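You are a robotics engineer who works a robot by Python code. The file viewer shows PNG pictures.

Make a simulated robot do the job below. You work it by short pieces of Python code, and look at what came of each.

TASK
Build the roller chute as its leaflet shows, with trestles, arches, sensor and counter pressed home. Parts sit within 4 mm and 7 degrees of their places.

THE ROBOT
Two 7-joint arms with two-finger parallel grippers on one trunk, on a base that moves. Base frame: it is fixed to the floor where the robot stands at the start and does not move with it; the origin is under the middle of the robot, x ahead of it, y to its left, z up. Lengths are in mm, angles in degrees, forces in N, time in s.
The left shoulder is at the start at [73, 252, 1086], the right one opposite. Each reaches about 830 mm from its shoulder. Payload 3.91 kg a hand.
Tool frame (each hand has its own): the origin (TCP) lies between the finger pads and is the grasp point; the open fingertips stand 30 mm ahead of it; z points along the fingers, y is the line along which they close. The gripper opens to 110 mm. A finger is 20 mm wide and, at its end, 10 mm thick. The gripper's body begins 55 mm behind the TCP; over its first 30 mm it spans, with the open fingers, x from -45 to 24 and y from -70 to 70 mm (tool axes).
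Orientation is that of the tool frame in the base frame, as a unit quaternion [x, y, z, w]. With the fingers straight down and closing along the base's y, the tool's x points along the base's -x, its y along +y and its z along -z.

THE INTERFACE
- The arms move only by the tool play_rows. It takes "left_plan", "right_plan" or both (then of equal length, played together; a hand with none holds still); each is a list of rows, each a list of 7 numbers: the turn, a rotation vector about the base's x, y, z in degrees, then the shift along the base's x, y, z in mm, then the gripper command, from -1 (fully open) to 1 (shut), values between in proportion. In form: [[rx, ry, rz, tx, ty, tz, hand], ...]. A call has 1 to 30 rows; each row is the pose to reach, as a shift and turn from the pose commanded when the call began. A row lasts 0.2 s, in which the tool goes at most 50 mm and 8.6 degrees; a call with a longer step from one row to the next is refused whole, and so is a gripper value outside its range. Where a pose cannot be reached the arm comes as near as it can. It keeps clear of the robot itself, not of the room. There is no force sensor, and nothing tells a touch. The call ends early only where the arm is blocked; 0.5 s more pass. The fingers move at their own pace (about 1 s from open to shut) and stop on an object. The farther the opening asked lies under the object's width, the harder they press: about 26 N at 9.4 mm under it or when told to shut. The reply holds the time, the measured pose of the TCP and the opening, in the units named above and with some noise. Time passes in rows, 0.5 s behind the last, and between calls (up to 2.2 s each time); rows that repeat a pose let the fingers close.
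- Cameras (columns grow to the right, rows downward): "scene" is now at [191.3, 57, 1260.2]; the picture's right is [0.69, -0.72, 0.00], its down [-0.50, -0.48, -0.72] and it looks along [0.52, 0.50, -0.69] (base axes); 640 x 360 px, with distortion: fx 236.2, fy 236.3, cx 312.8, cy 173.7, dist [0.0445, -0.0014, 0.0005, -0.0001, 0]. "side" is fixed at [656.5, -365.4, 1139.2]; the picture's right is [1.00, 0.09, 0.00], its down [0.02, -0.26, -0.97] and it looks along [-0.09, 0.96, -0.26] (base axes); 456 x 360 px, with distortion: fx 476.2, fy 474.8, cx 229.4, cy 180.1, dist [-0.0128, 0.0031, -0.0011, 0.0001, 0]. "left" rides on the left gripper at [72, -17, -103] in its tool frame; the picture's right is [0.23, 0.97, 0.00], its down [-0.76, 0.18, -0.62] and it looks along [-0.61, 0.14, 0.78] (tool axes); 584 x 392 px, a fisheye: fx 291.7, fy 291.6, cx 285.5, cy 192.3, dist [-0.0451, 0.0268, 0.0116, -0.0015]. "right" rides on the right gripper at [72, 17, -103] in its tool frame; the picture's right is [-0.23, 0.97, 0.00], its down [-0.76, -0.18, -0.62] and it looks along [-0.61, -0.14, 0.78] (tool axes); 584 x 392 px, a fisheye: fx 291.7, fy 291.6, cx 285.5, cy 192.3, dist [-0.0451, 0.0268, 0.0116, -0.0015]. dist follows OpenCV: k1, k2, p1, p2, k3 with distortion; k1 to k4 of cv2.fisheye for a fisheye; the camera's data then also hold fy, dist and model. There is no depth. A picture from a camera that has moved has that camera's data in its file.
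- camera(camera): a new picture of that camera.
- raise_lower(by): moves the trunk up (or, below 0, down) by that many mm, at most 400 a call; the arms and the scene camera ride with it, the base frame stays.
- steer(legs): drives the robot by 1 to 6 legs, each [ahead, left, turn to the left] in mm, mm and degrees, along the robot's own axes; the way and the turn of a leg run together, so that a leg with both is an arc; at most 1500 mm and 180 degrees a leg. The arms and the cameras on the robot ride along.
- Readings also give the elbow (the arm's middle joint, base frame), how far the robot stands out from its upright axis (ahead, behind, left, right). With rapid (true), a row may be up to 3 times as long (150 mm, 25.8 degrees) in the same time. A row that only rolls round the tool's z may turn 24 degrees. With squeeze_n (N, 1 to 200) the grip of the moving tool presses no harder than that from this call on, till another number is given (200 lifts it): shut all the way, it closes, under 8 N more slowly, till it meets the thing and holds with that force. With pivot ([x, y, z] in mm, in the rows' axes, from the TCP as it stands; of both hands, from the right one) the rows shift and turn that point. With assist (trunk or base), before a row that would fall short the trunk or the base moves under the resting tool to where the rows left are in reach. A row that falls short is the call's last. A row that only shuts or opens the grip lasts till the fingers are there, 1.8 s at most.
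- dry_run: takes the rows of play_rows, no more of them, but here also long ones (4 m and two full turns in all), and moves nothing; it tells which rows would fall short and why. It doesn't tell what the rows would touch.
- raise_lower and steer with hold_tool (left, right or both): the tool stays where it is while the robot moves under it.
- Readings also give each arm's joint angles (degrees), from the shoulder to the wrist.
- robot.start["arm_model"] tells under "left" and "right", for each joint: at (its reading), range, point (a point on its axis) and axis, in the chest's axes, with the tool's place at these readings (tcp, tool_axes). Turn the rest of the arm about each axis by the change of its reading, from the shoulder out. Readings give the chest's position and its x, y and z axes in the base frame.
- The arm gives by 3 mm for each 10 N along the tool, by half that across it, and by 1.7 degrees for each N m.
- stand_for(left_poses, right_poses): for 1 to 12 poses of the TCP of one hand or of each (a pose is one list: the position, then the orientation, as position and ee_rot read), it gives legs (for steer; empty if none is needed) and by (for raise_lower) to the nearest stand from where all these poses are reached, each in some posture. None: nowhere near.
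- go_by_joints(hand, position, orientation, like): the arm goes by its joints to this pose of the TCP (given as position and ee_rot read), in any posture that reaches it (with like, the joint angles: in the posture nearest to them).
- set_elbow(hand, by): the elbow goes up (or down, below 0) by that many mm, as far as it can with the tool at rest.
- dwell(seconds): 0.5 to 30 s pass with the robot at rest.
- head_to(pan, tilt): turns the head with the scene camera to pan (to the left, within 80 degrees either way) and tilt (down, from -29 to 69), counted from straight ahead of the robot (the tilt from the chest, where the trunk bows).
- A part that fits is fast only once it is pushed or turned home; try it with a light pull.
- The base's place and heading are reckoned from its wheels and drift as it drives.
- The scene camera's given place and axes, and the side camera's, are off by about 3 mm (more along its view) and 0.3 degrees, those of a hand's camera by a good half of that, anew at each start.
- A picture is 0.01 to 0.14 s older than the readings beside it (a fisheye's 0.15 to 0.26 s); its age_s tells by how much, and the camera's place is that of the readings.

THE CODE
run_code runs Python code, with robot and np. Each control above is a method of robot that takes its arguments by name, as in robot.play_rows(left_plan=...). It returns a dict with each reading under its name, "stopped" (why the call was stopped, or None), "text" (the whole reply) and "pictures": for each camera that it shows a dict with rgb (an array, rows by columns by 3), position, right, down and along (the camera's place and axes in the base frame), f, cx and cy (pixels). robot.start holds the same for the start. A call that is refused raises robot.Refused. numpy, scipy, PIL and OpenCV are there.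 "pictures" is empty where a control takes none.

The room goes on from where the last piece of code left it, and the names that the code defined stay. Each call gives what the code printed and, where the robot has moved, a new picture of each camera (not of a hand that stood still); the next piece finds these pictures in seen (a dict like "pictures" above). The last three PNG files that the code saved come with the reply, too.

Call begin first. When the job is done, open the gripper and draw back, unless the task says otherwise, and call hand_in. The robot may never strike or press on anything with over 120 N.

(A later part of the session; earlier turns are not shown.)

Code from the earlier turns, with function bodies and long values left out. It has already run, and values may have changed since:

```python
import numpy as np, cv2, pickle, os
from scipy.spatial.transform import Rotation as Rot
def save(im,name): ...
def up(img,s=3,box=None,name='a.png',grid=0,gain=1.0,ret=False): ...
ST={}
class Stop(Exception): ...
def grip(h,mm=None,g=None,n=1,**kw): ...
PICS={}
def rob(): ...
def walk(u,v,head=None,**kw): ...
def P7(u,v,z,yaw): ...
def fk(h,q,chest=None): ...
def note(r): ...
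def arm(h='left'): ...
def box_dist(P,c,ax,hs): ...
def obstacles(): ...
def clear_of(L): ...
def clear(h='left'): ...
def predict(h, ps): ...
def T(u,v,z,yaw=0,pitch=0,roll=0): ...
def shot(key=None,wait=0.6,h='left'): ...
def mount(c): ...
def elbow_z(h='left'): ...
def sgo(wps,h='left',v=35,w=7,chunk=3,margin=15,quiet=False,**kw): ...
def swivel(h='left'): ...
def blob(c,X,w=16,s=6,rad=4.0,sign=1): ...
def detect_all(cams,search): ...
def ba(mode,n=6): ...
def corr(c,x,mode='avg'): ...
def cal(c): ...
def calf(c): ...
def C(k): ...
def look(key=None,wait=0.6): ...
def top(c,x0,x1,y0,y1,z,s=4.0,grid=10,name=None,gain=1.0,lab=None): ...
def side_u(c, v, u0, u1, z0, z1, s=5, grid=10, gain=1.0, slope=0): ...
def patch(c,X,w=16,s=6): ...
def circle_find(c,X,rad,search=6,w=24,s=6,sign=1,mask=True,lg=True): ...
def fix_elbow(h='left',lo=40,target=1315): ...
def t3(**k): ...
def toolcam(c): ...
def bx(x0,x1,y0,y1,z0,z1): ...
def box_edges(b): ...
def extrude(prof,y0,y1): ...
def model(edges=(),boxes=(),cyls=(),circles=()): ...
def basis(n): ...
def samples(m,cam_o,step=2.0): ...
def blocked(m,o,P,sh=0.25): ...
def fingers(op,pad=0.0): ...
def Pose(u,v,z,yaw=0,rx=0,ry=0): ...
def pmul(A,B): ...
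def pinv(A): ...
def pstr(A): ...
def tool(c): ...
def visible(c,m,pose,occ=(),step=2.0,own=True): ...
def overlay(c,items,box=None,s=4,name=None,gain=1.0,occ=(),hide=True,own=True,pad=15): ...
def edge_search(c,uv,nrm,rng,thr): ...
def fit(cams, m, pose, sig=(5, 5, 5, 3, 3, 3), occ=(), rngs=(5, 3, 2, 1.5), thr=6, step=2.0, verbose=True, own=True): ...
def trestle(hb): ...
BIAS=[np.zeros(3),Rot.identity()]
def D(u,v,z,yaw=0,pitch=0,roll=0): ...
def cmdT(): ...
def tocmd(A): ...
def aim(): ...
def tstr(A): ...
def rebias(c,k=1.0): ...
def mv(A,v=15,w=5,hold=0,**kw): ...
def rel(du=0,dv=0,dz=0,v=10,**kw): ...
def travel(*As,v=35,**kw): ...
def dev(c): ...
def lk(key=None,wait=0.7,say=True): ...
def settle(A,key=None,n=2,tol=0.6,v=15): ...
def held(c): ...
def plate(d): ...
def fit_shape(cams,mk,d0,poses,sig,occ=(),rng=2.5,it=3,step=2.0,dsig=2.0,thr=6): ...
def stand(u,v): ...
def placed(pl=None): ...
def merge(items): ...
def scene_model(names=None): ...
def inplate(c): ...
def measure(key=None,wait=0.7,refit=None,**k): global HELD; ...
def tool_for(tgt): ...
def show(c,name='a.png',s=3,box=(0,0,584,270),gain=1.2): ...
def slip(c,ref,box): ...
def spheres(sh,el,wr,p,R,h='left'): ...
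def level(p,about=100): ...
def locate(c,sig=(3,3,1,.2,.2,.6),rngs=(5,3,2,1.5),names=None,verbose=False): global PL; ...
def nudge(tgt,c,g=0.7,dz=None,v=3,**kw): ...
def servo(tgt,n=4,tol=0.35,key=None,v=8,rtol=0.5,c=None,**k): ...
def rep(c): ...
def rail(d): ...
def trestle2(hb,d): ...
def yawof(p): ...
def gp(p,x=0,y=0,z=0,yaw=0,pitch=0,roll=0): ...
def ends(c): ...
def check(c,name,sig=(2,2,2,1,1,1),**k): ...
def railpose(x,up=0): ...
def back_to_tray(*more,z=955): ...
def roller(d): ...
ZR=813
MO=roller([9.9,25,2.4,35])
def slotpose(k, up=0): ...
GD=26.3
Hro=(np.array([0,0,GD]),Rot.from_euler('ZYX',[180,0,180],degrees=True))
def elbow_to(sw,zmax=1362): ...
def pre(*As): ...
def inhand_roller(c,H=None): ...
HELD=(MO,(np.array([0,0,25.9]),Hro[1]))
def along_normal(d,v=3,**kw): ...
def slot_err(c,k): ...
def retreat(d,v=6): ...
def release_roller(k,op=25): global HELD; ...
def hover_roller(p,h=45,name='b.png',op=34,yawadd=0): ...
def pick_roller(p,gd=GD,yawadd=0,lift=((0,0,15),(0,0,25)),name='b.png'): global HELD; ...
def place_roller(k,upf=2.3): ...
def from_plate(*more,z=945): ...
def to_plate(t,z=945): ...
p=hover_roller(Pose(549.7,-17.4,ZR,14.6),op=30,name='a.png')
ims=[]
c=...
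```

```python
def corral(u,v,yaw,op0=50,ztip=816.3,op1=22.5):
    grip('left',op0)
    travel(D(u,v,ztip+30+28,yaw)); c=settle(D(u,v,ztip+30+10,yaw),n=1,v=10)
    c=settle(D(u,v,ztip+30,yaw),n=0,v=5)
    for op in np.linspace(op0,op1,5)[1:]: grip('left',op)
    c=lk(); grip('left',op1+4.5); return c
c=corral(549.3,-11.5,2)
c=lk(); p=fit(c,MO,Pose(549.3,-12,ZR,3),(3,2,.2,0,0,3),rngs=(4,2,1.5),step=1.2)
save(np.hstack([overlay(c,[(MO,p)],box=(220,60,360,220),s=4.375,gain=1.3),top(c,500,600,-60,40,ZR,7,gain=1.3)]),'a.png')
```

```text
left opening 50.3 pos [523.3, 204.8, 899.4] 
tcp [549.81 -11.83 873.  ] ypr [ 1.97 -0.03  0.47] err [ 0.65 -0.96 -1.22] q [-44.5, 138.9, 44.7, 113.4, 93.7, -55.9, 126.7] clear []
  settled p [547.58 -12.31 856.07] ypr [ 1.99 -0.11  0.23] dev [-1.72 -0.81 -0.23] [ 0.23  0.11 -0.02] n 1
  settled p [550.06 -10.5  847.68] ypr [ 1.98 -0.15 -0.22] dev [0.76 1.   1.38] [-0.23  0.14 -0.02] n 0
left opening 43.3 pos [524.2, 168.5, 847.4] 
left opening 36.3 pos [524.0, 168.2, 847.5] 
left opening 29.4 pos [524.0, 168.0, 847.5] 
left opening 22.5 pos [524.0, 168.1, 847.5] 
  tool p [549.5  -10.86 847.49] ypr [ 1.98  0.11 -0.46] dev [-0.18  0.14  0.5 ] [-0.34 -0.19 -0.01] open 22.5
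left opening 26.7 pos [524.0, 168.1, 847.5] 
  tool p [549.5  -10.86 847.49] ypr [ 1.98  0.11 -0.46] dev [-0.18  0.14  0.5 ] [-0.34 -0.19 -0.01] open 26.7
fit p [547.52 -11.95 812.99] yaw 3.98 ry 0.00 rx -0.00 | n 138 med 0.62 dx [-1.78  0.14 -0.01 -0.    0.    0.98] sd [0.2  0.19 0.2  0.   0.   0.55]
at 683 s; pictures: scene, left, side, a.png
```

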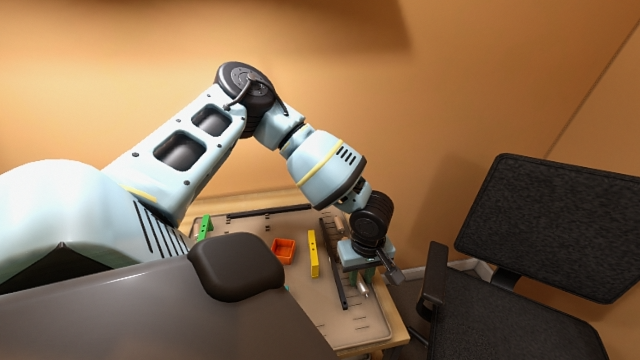

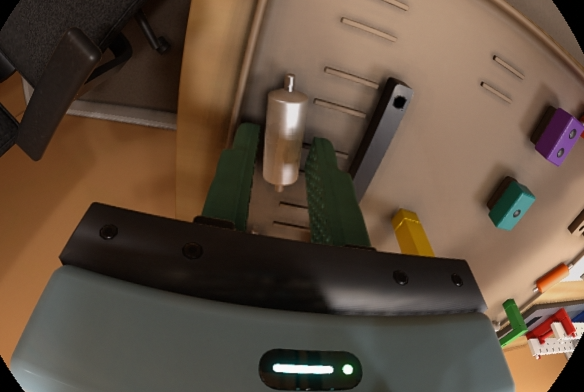

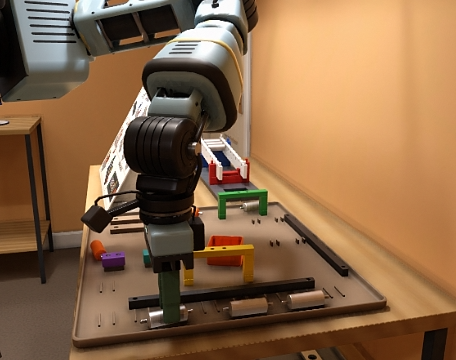

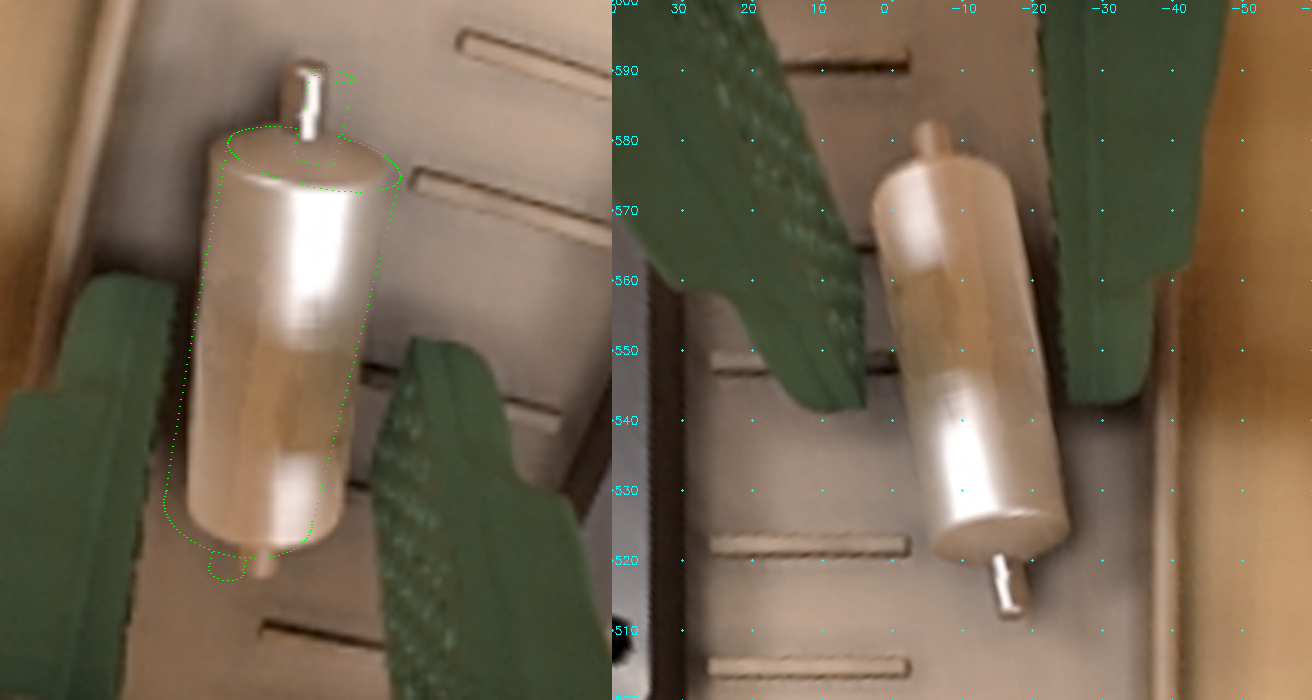

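```python
def grab_roller(p,yaw=None,dv=0,gd=GD,lift=((0,0,15),(0,0,25)),name='b.png'):
    global HELD
    yaw=yawof(p) if yaw is None else yaw
    c=settle(D(p[0][0],p[0][1]+dv,ZR+gd+7,yaw),n=1,v=5); c=settle(D(p[0][0],p[0][1]+dv,ZR+gd,yaw),n=0,v=3)
    if abs(c['P'][2]-ZR-gd)>1.3: c=settle(D(p[0][0],p[0][1]+dv,ZR+gd,yaw),n=0,v=3)
    if c['P'][2]-ZR-gd>1.5: raise Stop('finger held up?')
    grip('left',g=1,n=2)
    if not 17.5<ST['left_opening']<20: raise Stop('opening')
    h=pmul(pinv(tool(c)),p); HELD=(MO,(np.array([h[0][0],0,h[0][2]]),Hro[1]))
    for d in lift: rel(*d,v=5 if d is lift[0] else 15)
    c=lk(); h=inhand_roller(c); HELD=(MO,(h[0]*[1,0,1],Hro[1])); overlay(c,[held(c)],box=(220,60,360,220),s=4,name=name,gain=1.2)
    if not 17.5<c['open']<20: raise Stop('lost')
grab_roller(Pose(547.3,-11.3,ZR,9.4),yaw=7,dv=0.5)
travel(D(550,-5,930,7),D(650,60,940,0))
stand(122,401)
c=place_roller(4)
```

```text
settled p [546.61 -12.13 846.26] ypr [6.92 0.28 0.1 ] dev [-0.69 -1.33 -0.04] [ 0.13 -0.26 -0.08] n 1
  settled p [546.44 -12.15 839.51] ypr [7.3  0.04 0.17] dev [-0.86 -1.35  0.21] [ 0.17 -0.02  0.3 ] n 0
left opening 18.7 pos [521.6, 165.3, 839.4] 
  tool p [547.26 -10.72 879.88] ypr [7.27 0.04 0.2 ] dev [0.39 0.76 0.47] [ 0.11 -0.01  0.12] open 18.7
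  in hand p [-1.68  0.05 26.54] yaw 179.99 ry -0.28 rx -180.00
  elbow 1242 -> 1277 swivel 58 -> 47 
tcp [650.01  60.09 942.7 ] ypr [-0.14 -0.09  0.13] err [-0.6  -0.8   2.78] q [-26.6, 117.9, 37.7, 115.7, 98.7, -67.6, 104.0] clear []
walk [[-127.17808654362643, 69.92700089614765, 0]] None -> [119.15 400.5    0.  ] -41.2
  elbow 1243 -> 1314 swivel 66 -> 47 
  elbow 1346 -> 1314 swivel 31 -> 43 
tcp [767.78 710.62 939.5 ] ypr [ 1.45 -0.14 30.78] err [-0.29 -0.16 -0.04] q [47.8, 129.3, -80.4, 106.7, 93.4, -57.6, 47.5] clear [('lamp', 40, 'elbow'), ('leaf', 42, 'cam')]
     slot 4 across -0.67 along 0.34 up 39.06
  in hand p [-1.65  0.04 26.42] yaw -179.92 ry -0.33 rx 180.00
  part in plate: p [ -0.47 121.68  79.02] yaw 0.00 ry -0.07 rx 30.72 | plate [772.1 606.2 813.1] 1.41 | cmd z 914.5 open 18.4
  part in plate: p [ -0.46 121.87  77.52] yaw 0.07 ry 0.02 rx 30.90 | plate [772.4 605.4 815.1] 1.38 | cmd z 913.6 open 18.4
     slot 4 across -0.26 along 0.39 up 13.43
  part in plate: p [ -0.34 122.34  72.14] yaw 0.03 ry -0.06 rx 30.84 | plate [772.1 605.8 812.7] 1.4 | cmd z 907.7 open 18.4
     slot 4 across -0.14 along 0.30 up 8.03
  part in plate: p [ -0.17 122.73  65.74] yaw 0.08 ry 0.03 rx 30.95 | plate [773.  605.1 813.7] 1.39 | cmd z 902.0 open 18.4
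     slot 4 across 0.03 along 0.02 up 1.62
  in hand p [-1.16  0.12 26.74] yaw -179.97 ry -1.59 rx 180.00
{'lamp': (77, 'elbow'), 'leaflet': (58, 'fore'), 'stand': (96, 'finger'), 'wall': (118, 'fore')}
at 714 s; pictures: scene, right, left, side, b.png, a.png
```

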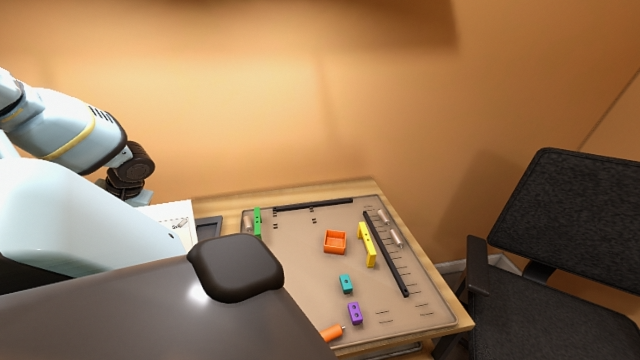

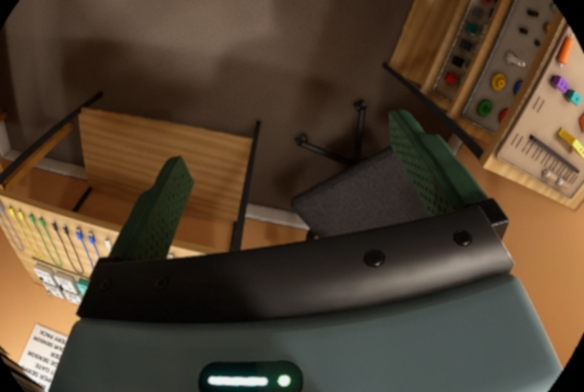

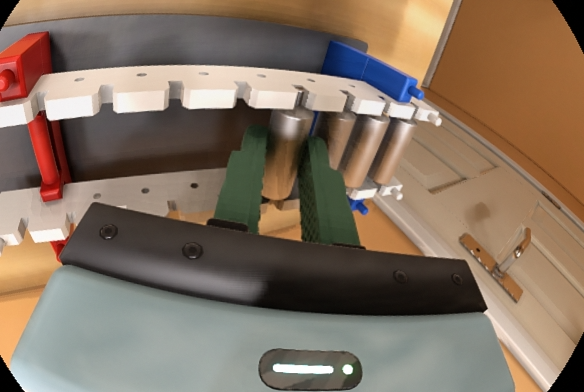

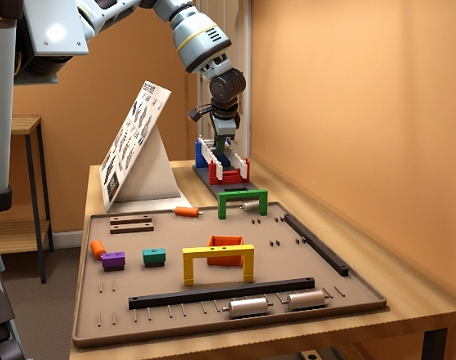

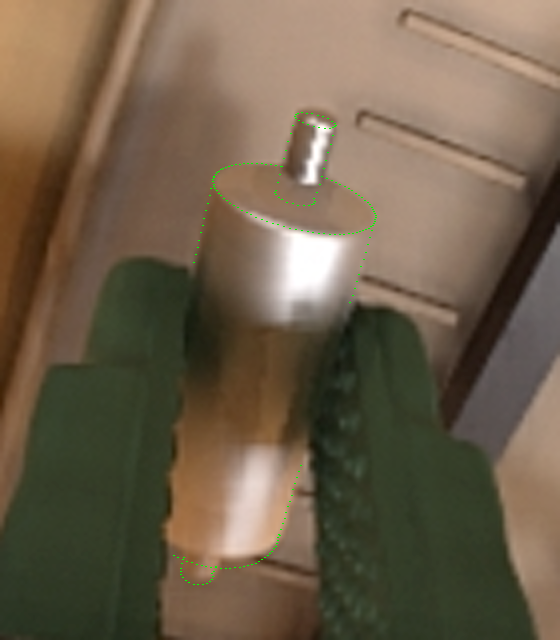

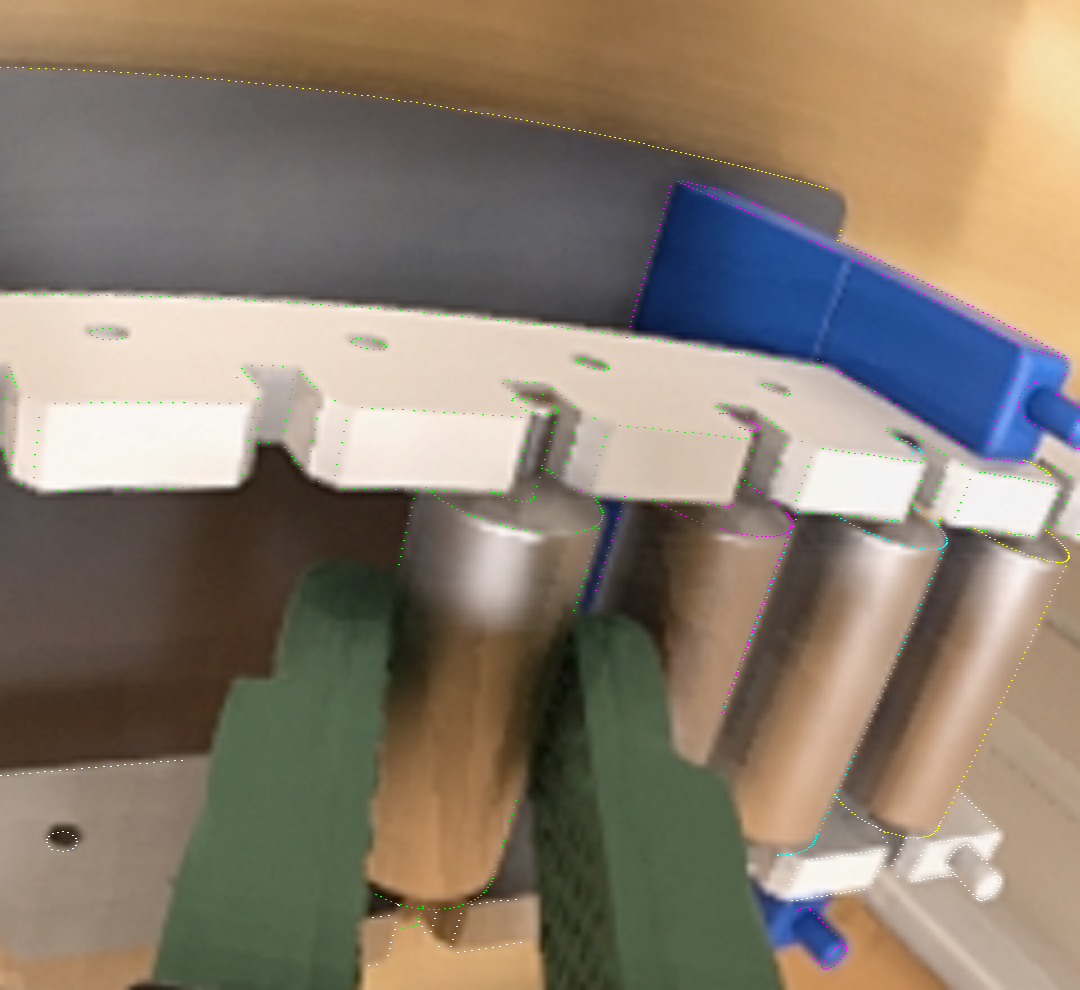

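```python
c=release_roller(4,24); show(c,box=(130,0,480,220),s=3.2)
from_plate(D(680,160,935,0))
stand(122,250)
p=hover_roller(Pose(657,-11,ZR,0),op=27)
```

```text
left opening 23.5 pos [496.7, 925.1, 902.1] 
  part in plate: - | plate [771.9 604.6 813.8] 1.39 | cmd z 947.4 open 23.5
   ro4 p [ -0.48 122.95  64.48] yaw 0.08 ry 0.27 rx 31.00 | off [-0.28  0.07  0.35]
  elbow 1244 -> 1315 swivel 66 -> 45 
tcp [679.29 161.05 934.8 ] ypr [-0.26 -0.08  0.24] err [-1.3   0.89  0.36] q [-23.4, 134.9, 23.5, 102.7, 115.5, -54.1, 91.9] clear [('lamp', 66, 'elbow'), ('leaf', 40, 'cam')]
walk [[132.2239373417801, -72.78726235089266, 0]] None -> [125.06 247.96   0.  ] -41.0
left opening 26.4 pos [643.1, 227.6, 934.3] 
tcp [655.79  -6.68 883.8 ] ypr [-0.26 -0.04 -0.23] err [-1.21  4.32 -0.5 ] q [-33.5, 135.4, 30.0, 103.4, 107.4, -51.0, 100.5] clear []
  tool p [655.15  -7.46 884.12] ypr [-0.27 -0.2  -0.18] dev [-1.85  3.54 -0.18] [-0.18  0.2  -0.27] open 26.4
fit p [656.31 -10.29 812.98] yaw 0.09 ry 0.00 rx 0.00 | n 198 med 0.32 dx [-0.69  0.71 -0.02 -0.    0.    0.09] sd [0.2  0.15 0.2  0.   0.   0.49]
at 731 s; pictures: scene, right, left, side, a.png, b.png
```

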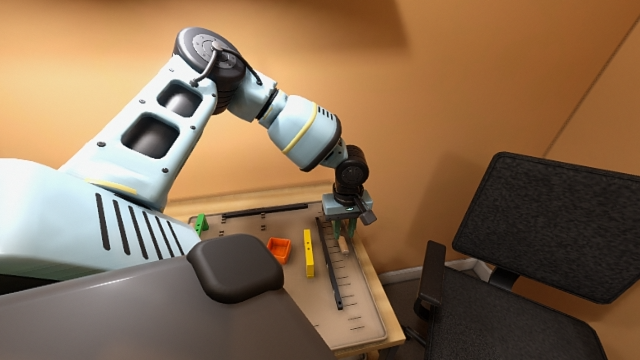

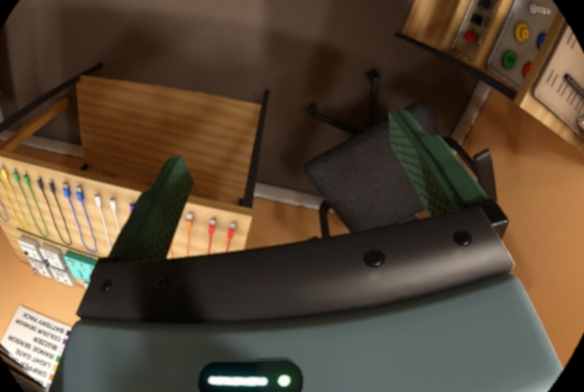

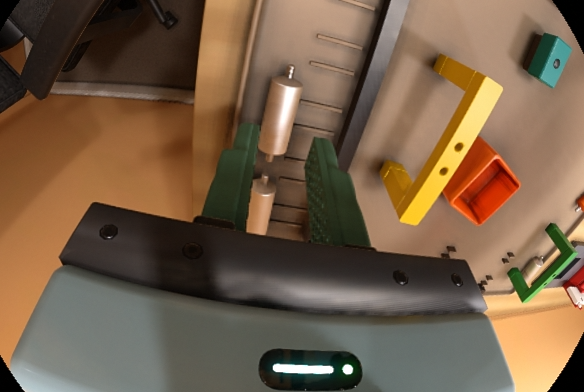

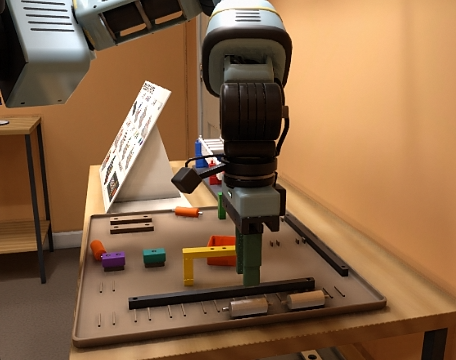

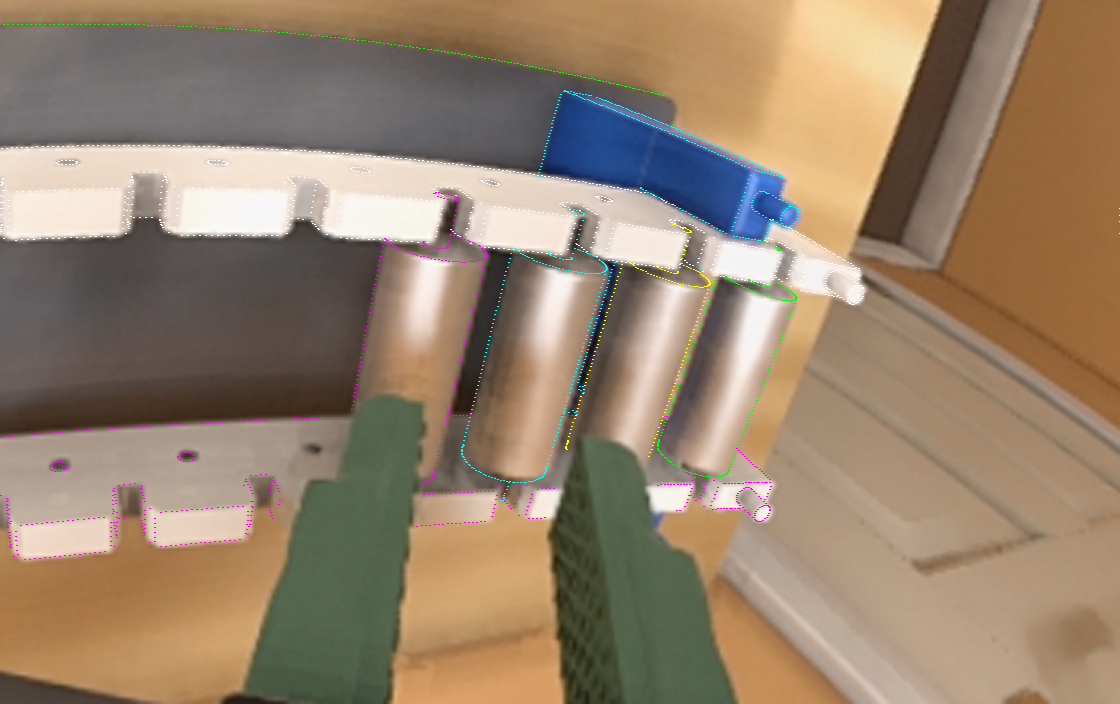

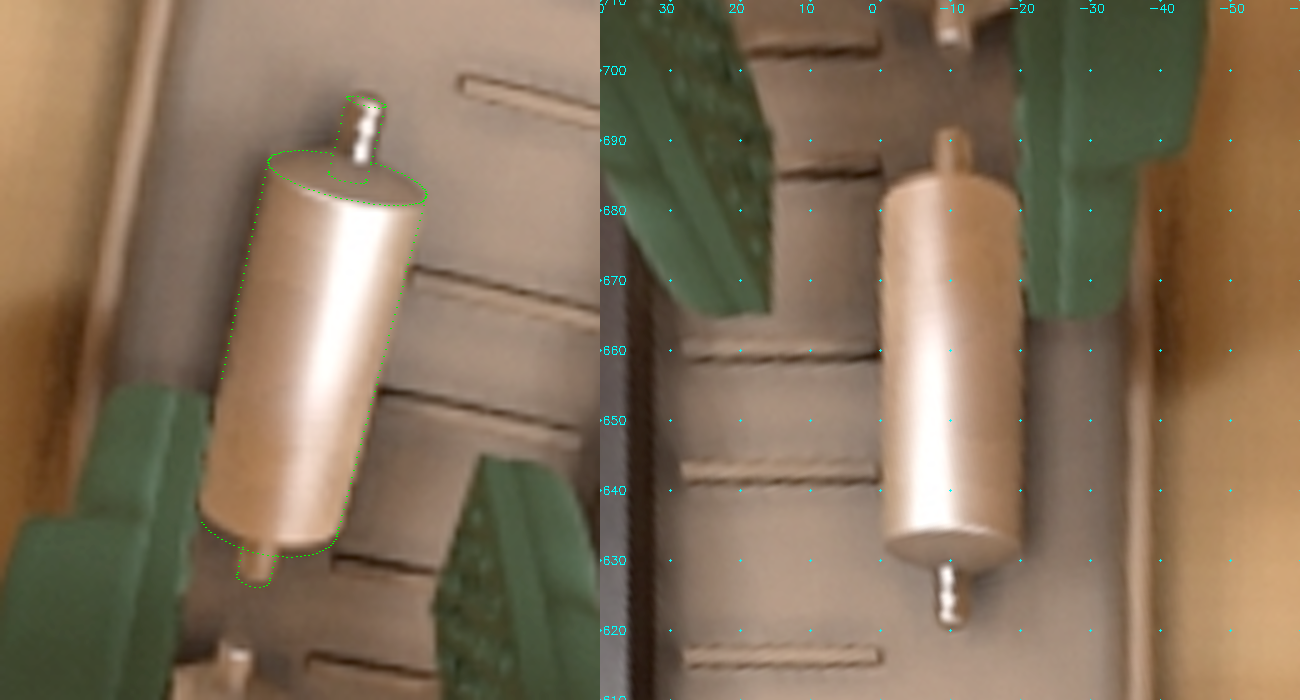

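```python
c=settle(gp(p,0,1,GD+18),n=0,v=14)
grab_roller(p,dv=0.8)
travel(D(657,-5,930,0),D(680,60,940,0))
stand(122,401)
c=place_roller(5)
c=release_roller(5,24); show(c,box=(130,0,500,220),s=3.2)
grip('left',34)
from_plate(D(620,230,940,-40),D(500,215,925,-78))
c=lk(); rebias(c); arm(); pre(gp(Pose(455,228,ZR,-78.3),0,0,GD+45),gp(Pose(455,228,ZR,-78.3),0,0,GD))
top(c,420,520,160,300,ZR,6,name='c.png');
```

```text
settled p [656.93  -9.58 857.8 ] ypr [ 0.36  0.24 -0.06] dev [ 0.62 -0.28  0.52] [-0.05 -0.24  0.27] n 0
  settled p [655.79  -9.38 846.18] ypr [-0.22 -0.25  0.03] dev [-0.52  0.11 -0.12] [ 0.03  0.25 -0.31] n 1
  settled p [656.18  -8.91 838.28] ypr [-0.16 -0.26  0.07] dev [-0.12  0.59 -1.02] [ 0.07  0.26 -0.25] n 0
left opening 18.3 pos [622.8, 205.0, 837.6] 
  tool p [656.52  -9.78 879.54] ypr [ 0.25 -0.02 -0.05] dev [ 0.27 -0.58  0.75] [-0.09 -0.11  0.28] open 18.3
  in hand p [-0.49  0.1  25.37] yaw -179.95 ry -1.44 rx 180.00
  elbow 1246 -> 1295 swivel 52 -> 35 
tcp [682.33  60.33 939.4 ] ypr [ 0.21 -0.02 -0.11] err [1.21 3.71 0.19] q [-13.9, 126.5, 17.0, 112.1, 109.1, -55.7, 94.3] clear [('lamp', 78, 'elbow')]
walk [[-133.87292898527542, 74.02795933150024, 0]] None -> [115.36 401.16   0.  ] -41.1
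  elbow 1343 -> 1318 swivel 31 -> 39 
tcp [770.02 682.9  936.3 ] ypr [ 1.29 -0.41 30.83] err [-0.01  0.04  0.03] q [46.5, 127.7, -76.0, 107.3, 93.5, -60.6, 50.0] clear [('lamp', 47, 'elbow'), ('leaf', 41, 'cam')]
     slot 5 across 1.07 along -1.63 up 41.18
  in hand p [-1.06  0.09 25.18] yaw -179.88 ry -0.46 rx 180.00
  part in plate: p [-0.52 94.03 75.47] yaw -0.14 ry 0.31 rx 30.88 | plate [771.  606.5 814.3] 1.45 | cmd z 909.4 open 18.3
     slot 5 across -0.32 along 0.49 up 14.30
  part in plate: p [-0.41 94.86 68.97] yaw -0.14 ry 0.22 rx 30.83 | plate [771.5 607.1 813.8] 1.45 | cmd z 902.6 open 18.3
     slot 5 across -0.21 along 0.64 up 7.75
  part in plate: p [ 0.14 95.08 63.23] yaw -0.20 ry 0.18 rx 30.85 | plate [770.3 607.2 814.2] 1.39 | cmd z 897.2 open 18.3
     slot 5 across 0.34 along 0.26 up 2.02
  in hand p [-0.58  0.07 25.59] yaw -179.98 ry -1.70 rx 180.00
{'lamp': (80, 'elbow'), 'leaflet': (57, 'fore'), 'stand': (94, 'cam'), 'wall': (118, 'fore')}
left opening 23.4 pos [505.2, 901.6, 900.3] 
  part in plate: - | plate [770.8 607.7 813.2] 1.37 | cmd z 942.7 open 23.2
   ro5 p [ 0.39 95.25 61.76] yaw 0.13 ry 0.32 rx 31.00 | off [0.59 0.21 0.56]
left opening 33.4 pos [506.6, 892.3, 944.1] 
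  elbow 1242 -> 1311 swivel 66 -> 45 
tcp [502.83 216.18 925.7 ] ypr [-77.98   0.16  -0.04] err [1.67 2.49 1.67] q [-25.6, 134.7, 34.5, 135.8, 92.6, -54.1, 58.4] clear [('lamp', 57, 'elbow'), ('leaf', 41, 'cam')]
  tool p [500.83 214.74 923.96] ypr [-77.89   0.13  -0.16] dev [ 0.83 -0.26 -1.04] [-0.16  0.12  0.11] open 33.4
q [-25.5, 134.7, 34.5, 135.9, 92.7, -54.0, 58.5] sh [ 364.67  474.74 1155.17] el [ 661.95  409.25 1292.94] wr [ 502.03  214.81 1114.3 ] tcp [501.08 214.14 923.8 ]
  predicted {'lamp': (84, 'elbow'), 'leaflet': (107, 'upper'), 'stand': (147, 'cam'), 'wall': (207, 'elbow')} q [-42. 145.  34. 137.  71. -48.  81.] err 0.5
at 777 s; pictures: scene, right, left, side, b.png, a.png, c.png
```

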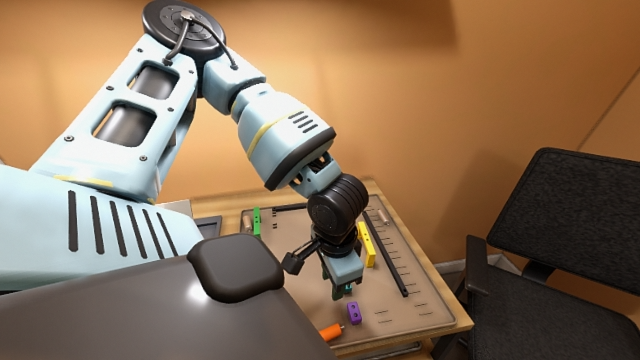

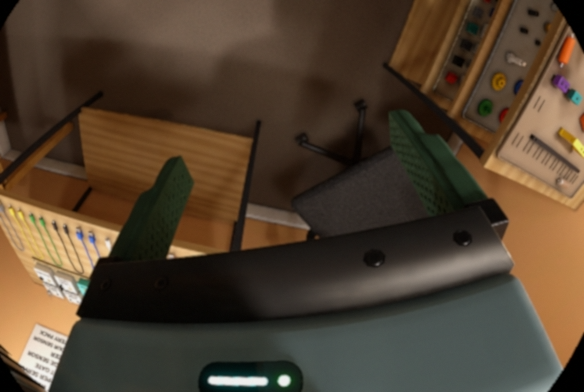

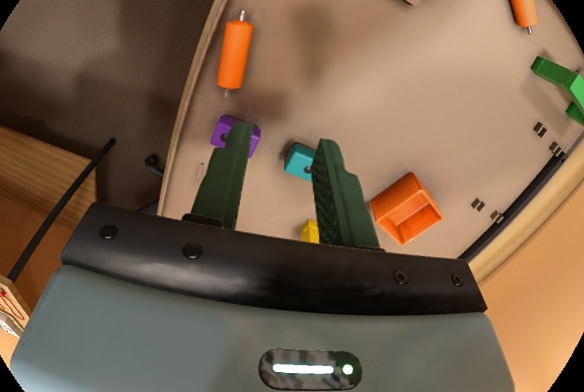

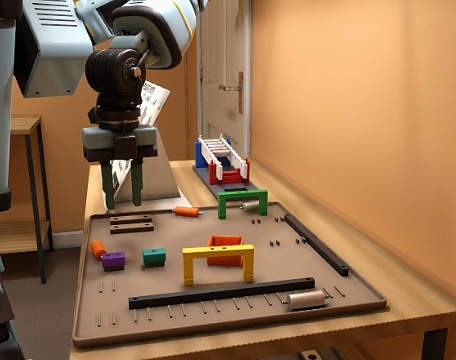

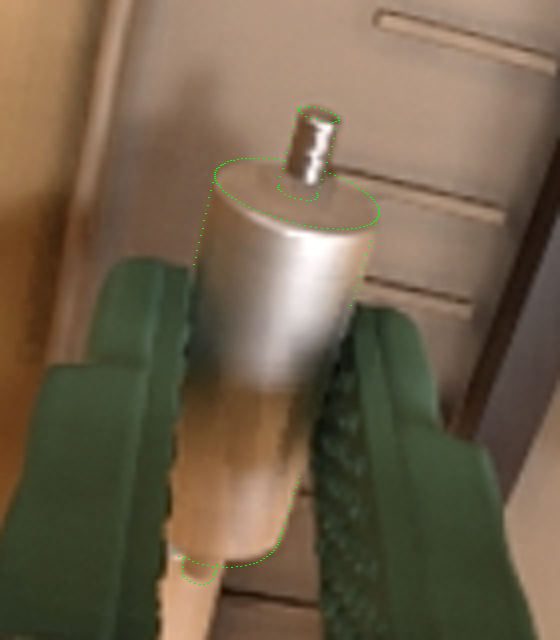

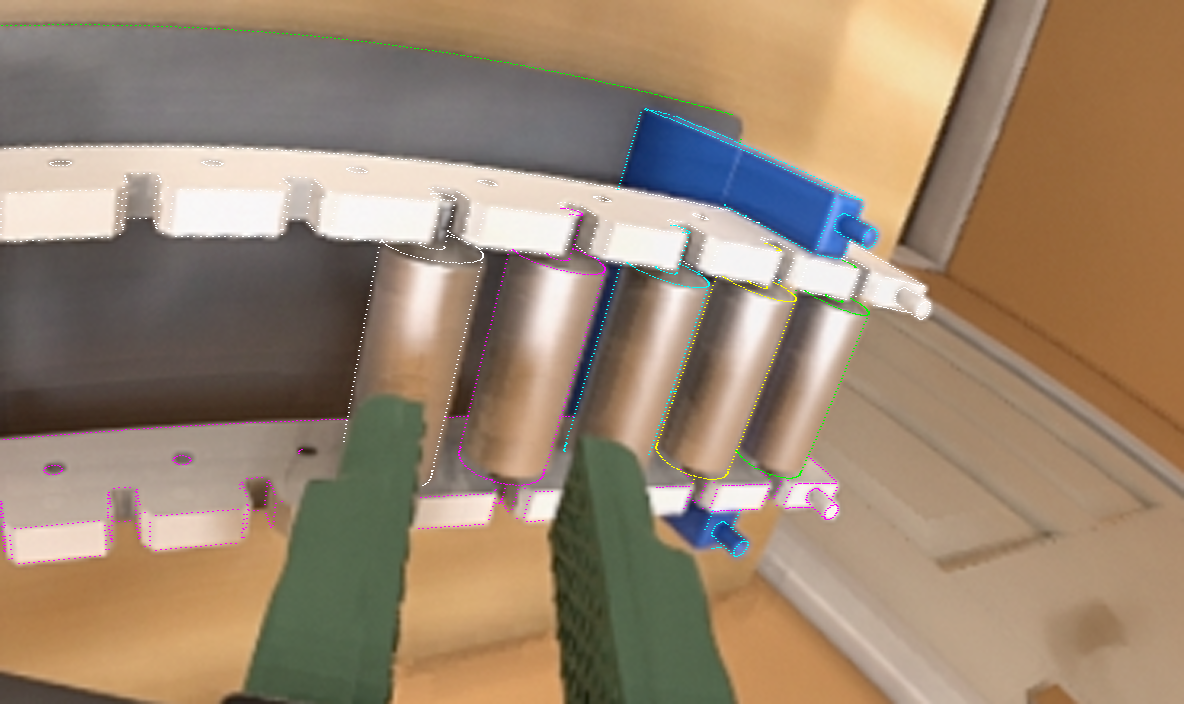

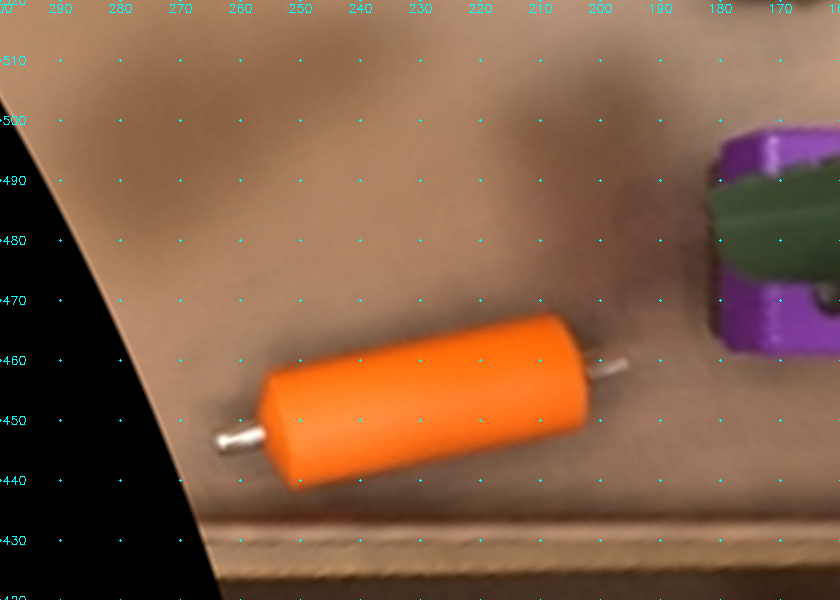

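```python
c=corral(461.5,229.7,-84,op0=52)
c=lk(); p=fit(c,MO,Pose(461,229.7,ZR,-82),(3,2,.2,0,0,5),rngs=(7,4,2,1.5),step=1.2)
save(np.hstack([overlay(c,[(MO,p)],box=(220,60,360,220),s=4.375,gain=1.3),top(c,420,520,180,280,ZR,7,gain=1.3)]),'a.png')
```

```text
left opening 51.4 pos [404.7, 364.9, 923.8] 
tcp [461.53 230.74 875.3 ] ypr [-83.9    0.06  -0.1 ] err [-0.3   2.1   0.93] q [-39.4, 136.1, 41.3, 140.0, 78.0, -56.8, 68.0] clear []
  settled p [461.63 229.27 856.19] ypr [-84.24   0.    -0.05] dev [ 0.13 -0.43 -0.11] [-0.01  0.05 -0.24] n 1
  settled p [461.07 229.48 845.69] ypr [-84.27  -0.03  -0.07] dev [-0.43 -0.22 -0.61] [ 0.02  0.08 -0.27] n 0
left opening 44.5 pos [362.8, 366.3, 845.5] 
left opening 37.7 pos [362.8, 366.3, 845.5] 
left opening 29.7 pos [362.7, 366.3, 845.6] 
left opening 22.5 pos [362.7, 366.3, 845.6] 
  tool p [461.76 229.27 846.3 ] ypr [-83.85   0.    -0.17] dev [ 0.47 -0.32  0.3 ] [-0.03  0.13  0.29] open 22.5
left opening 26.6 pos [362.7, 366.3, 845.6] 
  tool p [461.75 229.26 846.3 ] ypr [-83.85   0.    -0.18] dev [ 0.47 -0.32  0.3 ] [-0.03  0.14  0.29] open 26.6
fit p [460.5  229.33 813.  ] yaw -80.51 ry -0.00 rx -0.00 | n 203 med 0.43 dx [ 0.3  -0.54  0.    0.   -0.    1.49] sd [0.19 0.1  0.2  0.   0.   0.34]
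at 787 s; pictures: scene, left, side, a.png
```

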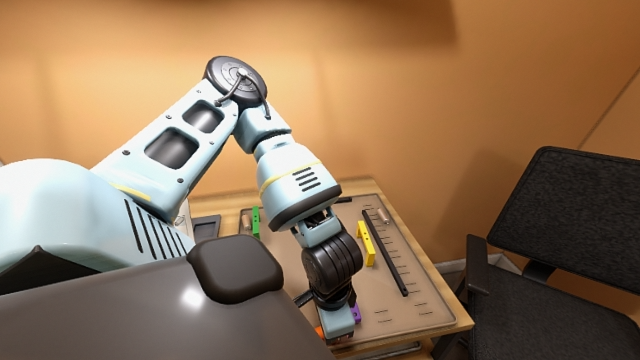

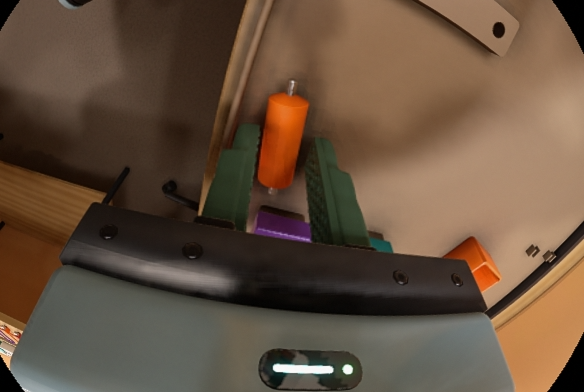

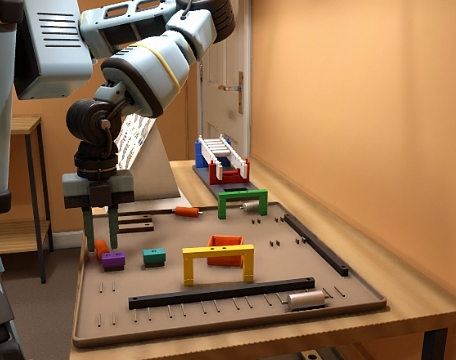

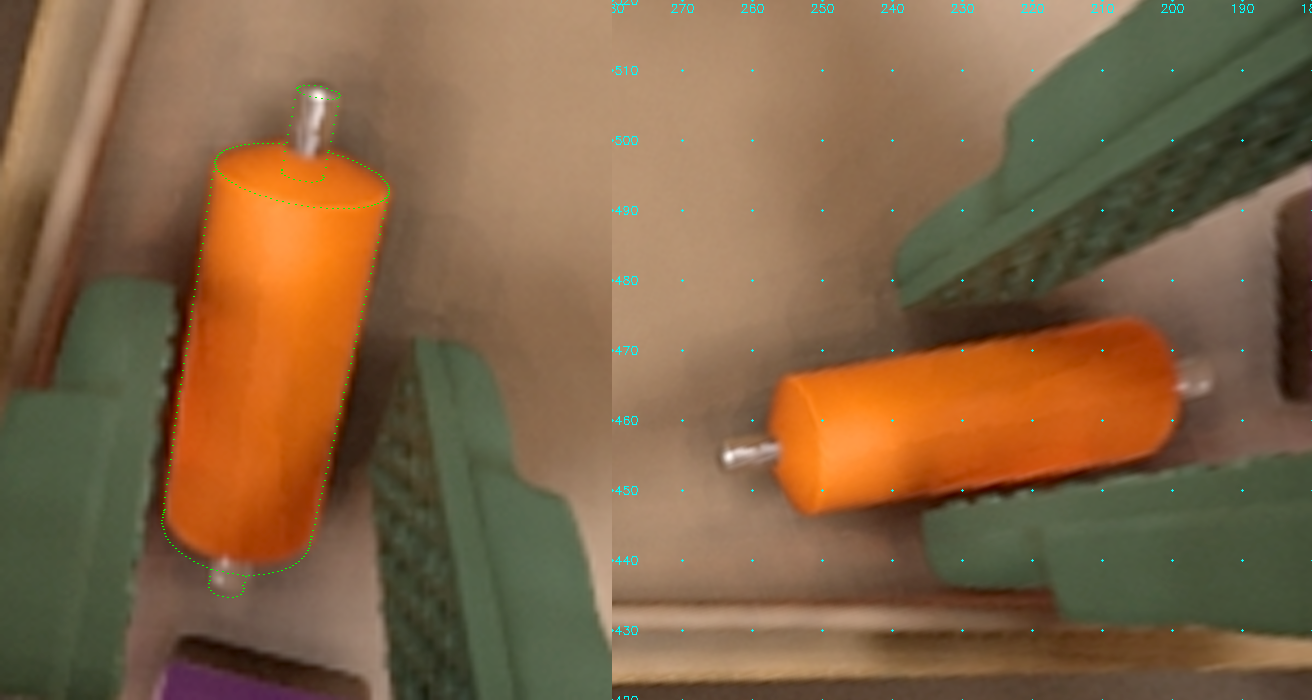

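```python
grab_roller((p[0]+[0.7,0,0],p[1]),yaw=-82.5)
travel(D(480,225,930,-80),D(620,235,940,-40))
c=place_roller(6)
c=release_roller(6,24); show(c,box=(130,0,520,220),s=3.2)
from_plate(D(720,160,935,0))
stand(122,250)
p=hover_roller(Pose(738,-10.5,ZR,1),op=27,name='c.png')
```

```text
settled p [461.64 229.54 846.29] ypr [-82.47  -0.05  -0.15] dev [ 0.44  0.22 -0.01] [0.03 0.16 0.03] n 0
  settled p [459.9  229.33 839.6 ] ypr [-82.46  -0.04  -0.15] dev [-1.31  0.    0.3 ] [0.02 0.16 0.04] n 0
left opening 18.7 pos [361.1, 366.0, 839.7] 
  tool p [461.08 229.29 879.  ] ypr [-82.37  -0.01  -0.13] dev [ 0.53 -0.04 -0.45] [-0.02  0.05  0.11] open 18.7
  in hand p [ 0.4   0.08 26.56] yaw -179.78 ry 0.04 rx -180.00
  elbow 1240 -> 1295 swivel 60 -> 46 
tcp [619.89 234.23 939.6 ] ypr [-39.88   0.47  -0.03] err [-0.42  0.8   0.44] q [-18.1, 115.7, 29.0, 124.7, 95.8, -65.7, 69.1] clear []
  elbow 1244 -> 1311 swivel 67 -> 50 
  elbow 1351 -> 1317 swivel 27 -> 42 
tcp [771.8  657.23 934.3 ] ypr [ 1.31 -0.04 30.87] err [1.39 1.76 1.13] q [46.1, 126.0, -71.9, 108.9, 92.3, -63.9, 54.3] clear [('lamp', 35, 'elbow'), ('leaf', 43, 'cam')]
     slot 6 across 0.08 along -0.03 up 40.16
  in hand p [ 0.74  0.04 26.62] yaw -179.77 ry -0.89 rx 180.00
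  part in plate: p [-0.83 65.16 71.83] yaw -0.16 ry -0.15 rx 31.08 | plate [770.8 606.6 813.7] 1.48 | cmd z 907.2 open 18.7
  part in plate: p [-0.56 66.1  71.82] yaw -0.14 ry -0.09 rx 31.08 | plate [771.3 606.6 814.1] 1.41 | cmd z 907.5 open 18.8
     slot 6 across -0.36 along 0.33 up 13.59
  part in plate: p [-0.12 66.02 65.88] yaw -0.13 ry -0.04 rx 31.05 | plate [772.  607.2 814.1] 1.45 | cmd z 901.5 open 18.8
     slot 6 across 0.08 along -0.37 up 7.69
  part in plate: p [ 0.1  66.47 60.87] yaw -0.19 ry -0.13 rx 30.99 | plate [770.4 608.1 813.1] 1.51 | cmd z 896.1 open 18.8
     slot 6 across 0.30 along -0.45 up 2.66
  in hand p [ 0.61  0.05 26.55] yaw -179.80 ry -0.45 rx 180.00
{'lamp': (85, 'elbow'), 'leaflet': (56, 'fore'), 'stand': (91, 'cam'), 'wall': (117, 'fore')}
left opening 23.6 pos [514.8, 874.8, 896.6] 
  part in plate: - | plate [771.1 606.6 812.8] 1.41 | cmd z 941.6 open 23.6
   ro6 p [-0.5  66.96 58.41] yaw -0.52 ry 0.50 rx 31.00 | off [-0.3  -0.23  0.14]
  elbow 1226 -> 1306 swivel 70 -> 47 
tcp [719.32 160.03 936.4 ] ypr [ 0.33  0.09 -0.13] err [-1.09  0.01  1.18] q [-24.4, 134.7, 21.6, 95.5, 119.5, -54.7, 83.8] clear [('lamp', 71, 'elbow'), ('leaf', 41, 'cam')]
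walk [[134.43433897371196, -69.9170490302151, 0]] None -> [123.74 248.41   0.  ] -41.0
left opening 26.8 pos [683.9, 246.2, 936.6] 
tcp [736.58 -11.83 884.3 ] ypr [ 0.8 -0.   0. ] err [-1.42 -1.33  0.  ] q [-36.5, 136.3, 27.3, 87.5, 118.2, -52.2, 83.2] clear []
  tool p [735.95 -11.46 884.71] ypr [ 0.84 -0.02 -0.05] dev [-2.05 -0.96  0.41] [-0.05  0.02 -0.16] open 26.8
fit p [738.77  -8.8  812.99] yaw 1.34 ry 0.00 rx 0.00 | n 217 med 0.37 dx [ 0.8   1.68 -0.01 -0.    0.    0.34] sd [0.23 0.13 0.2  0.   0.   0.45]
at 833 s; pictures: scene, right, left, side, b.png, a.png, c.png
```

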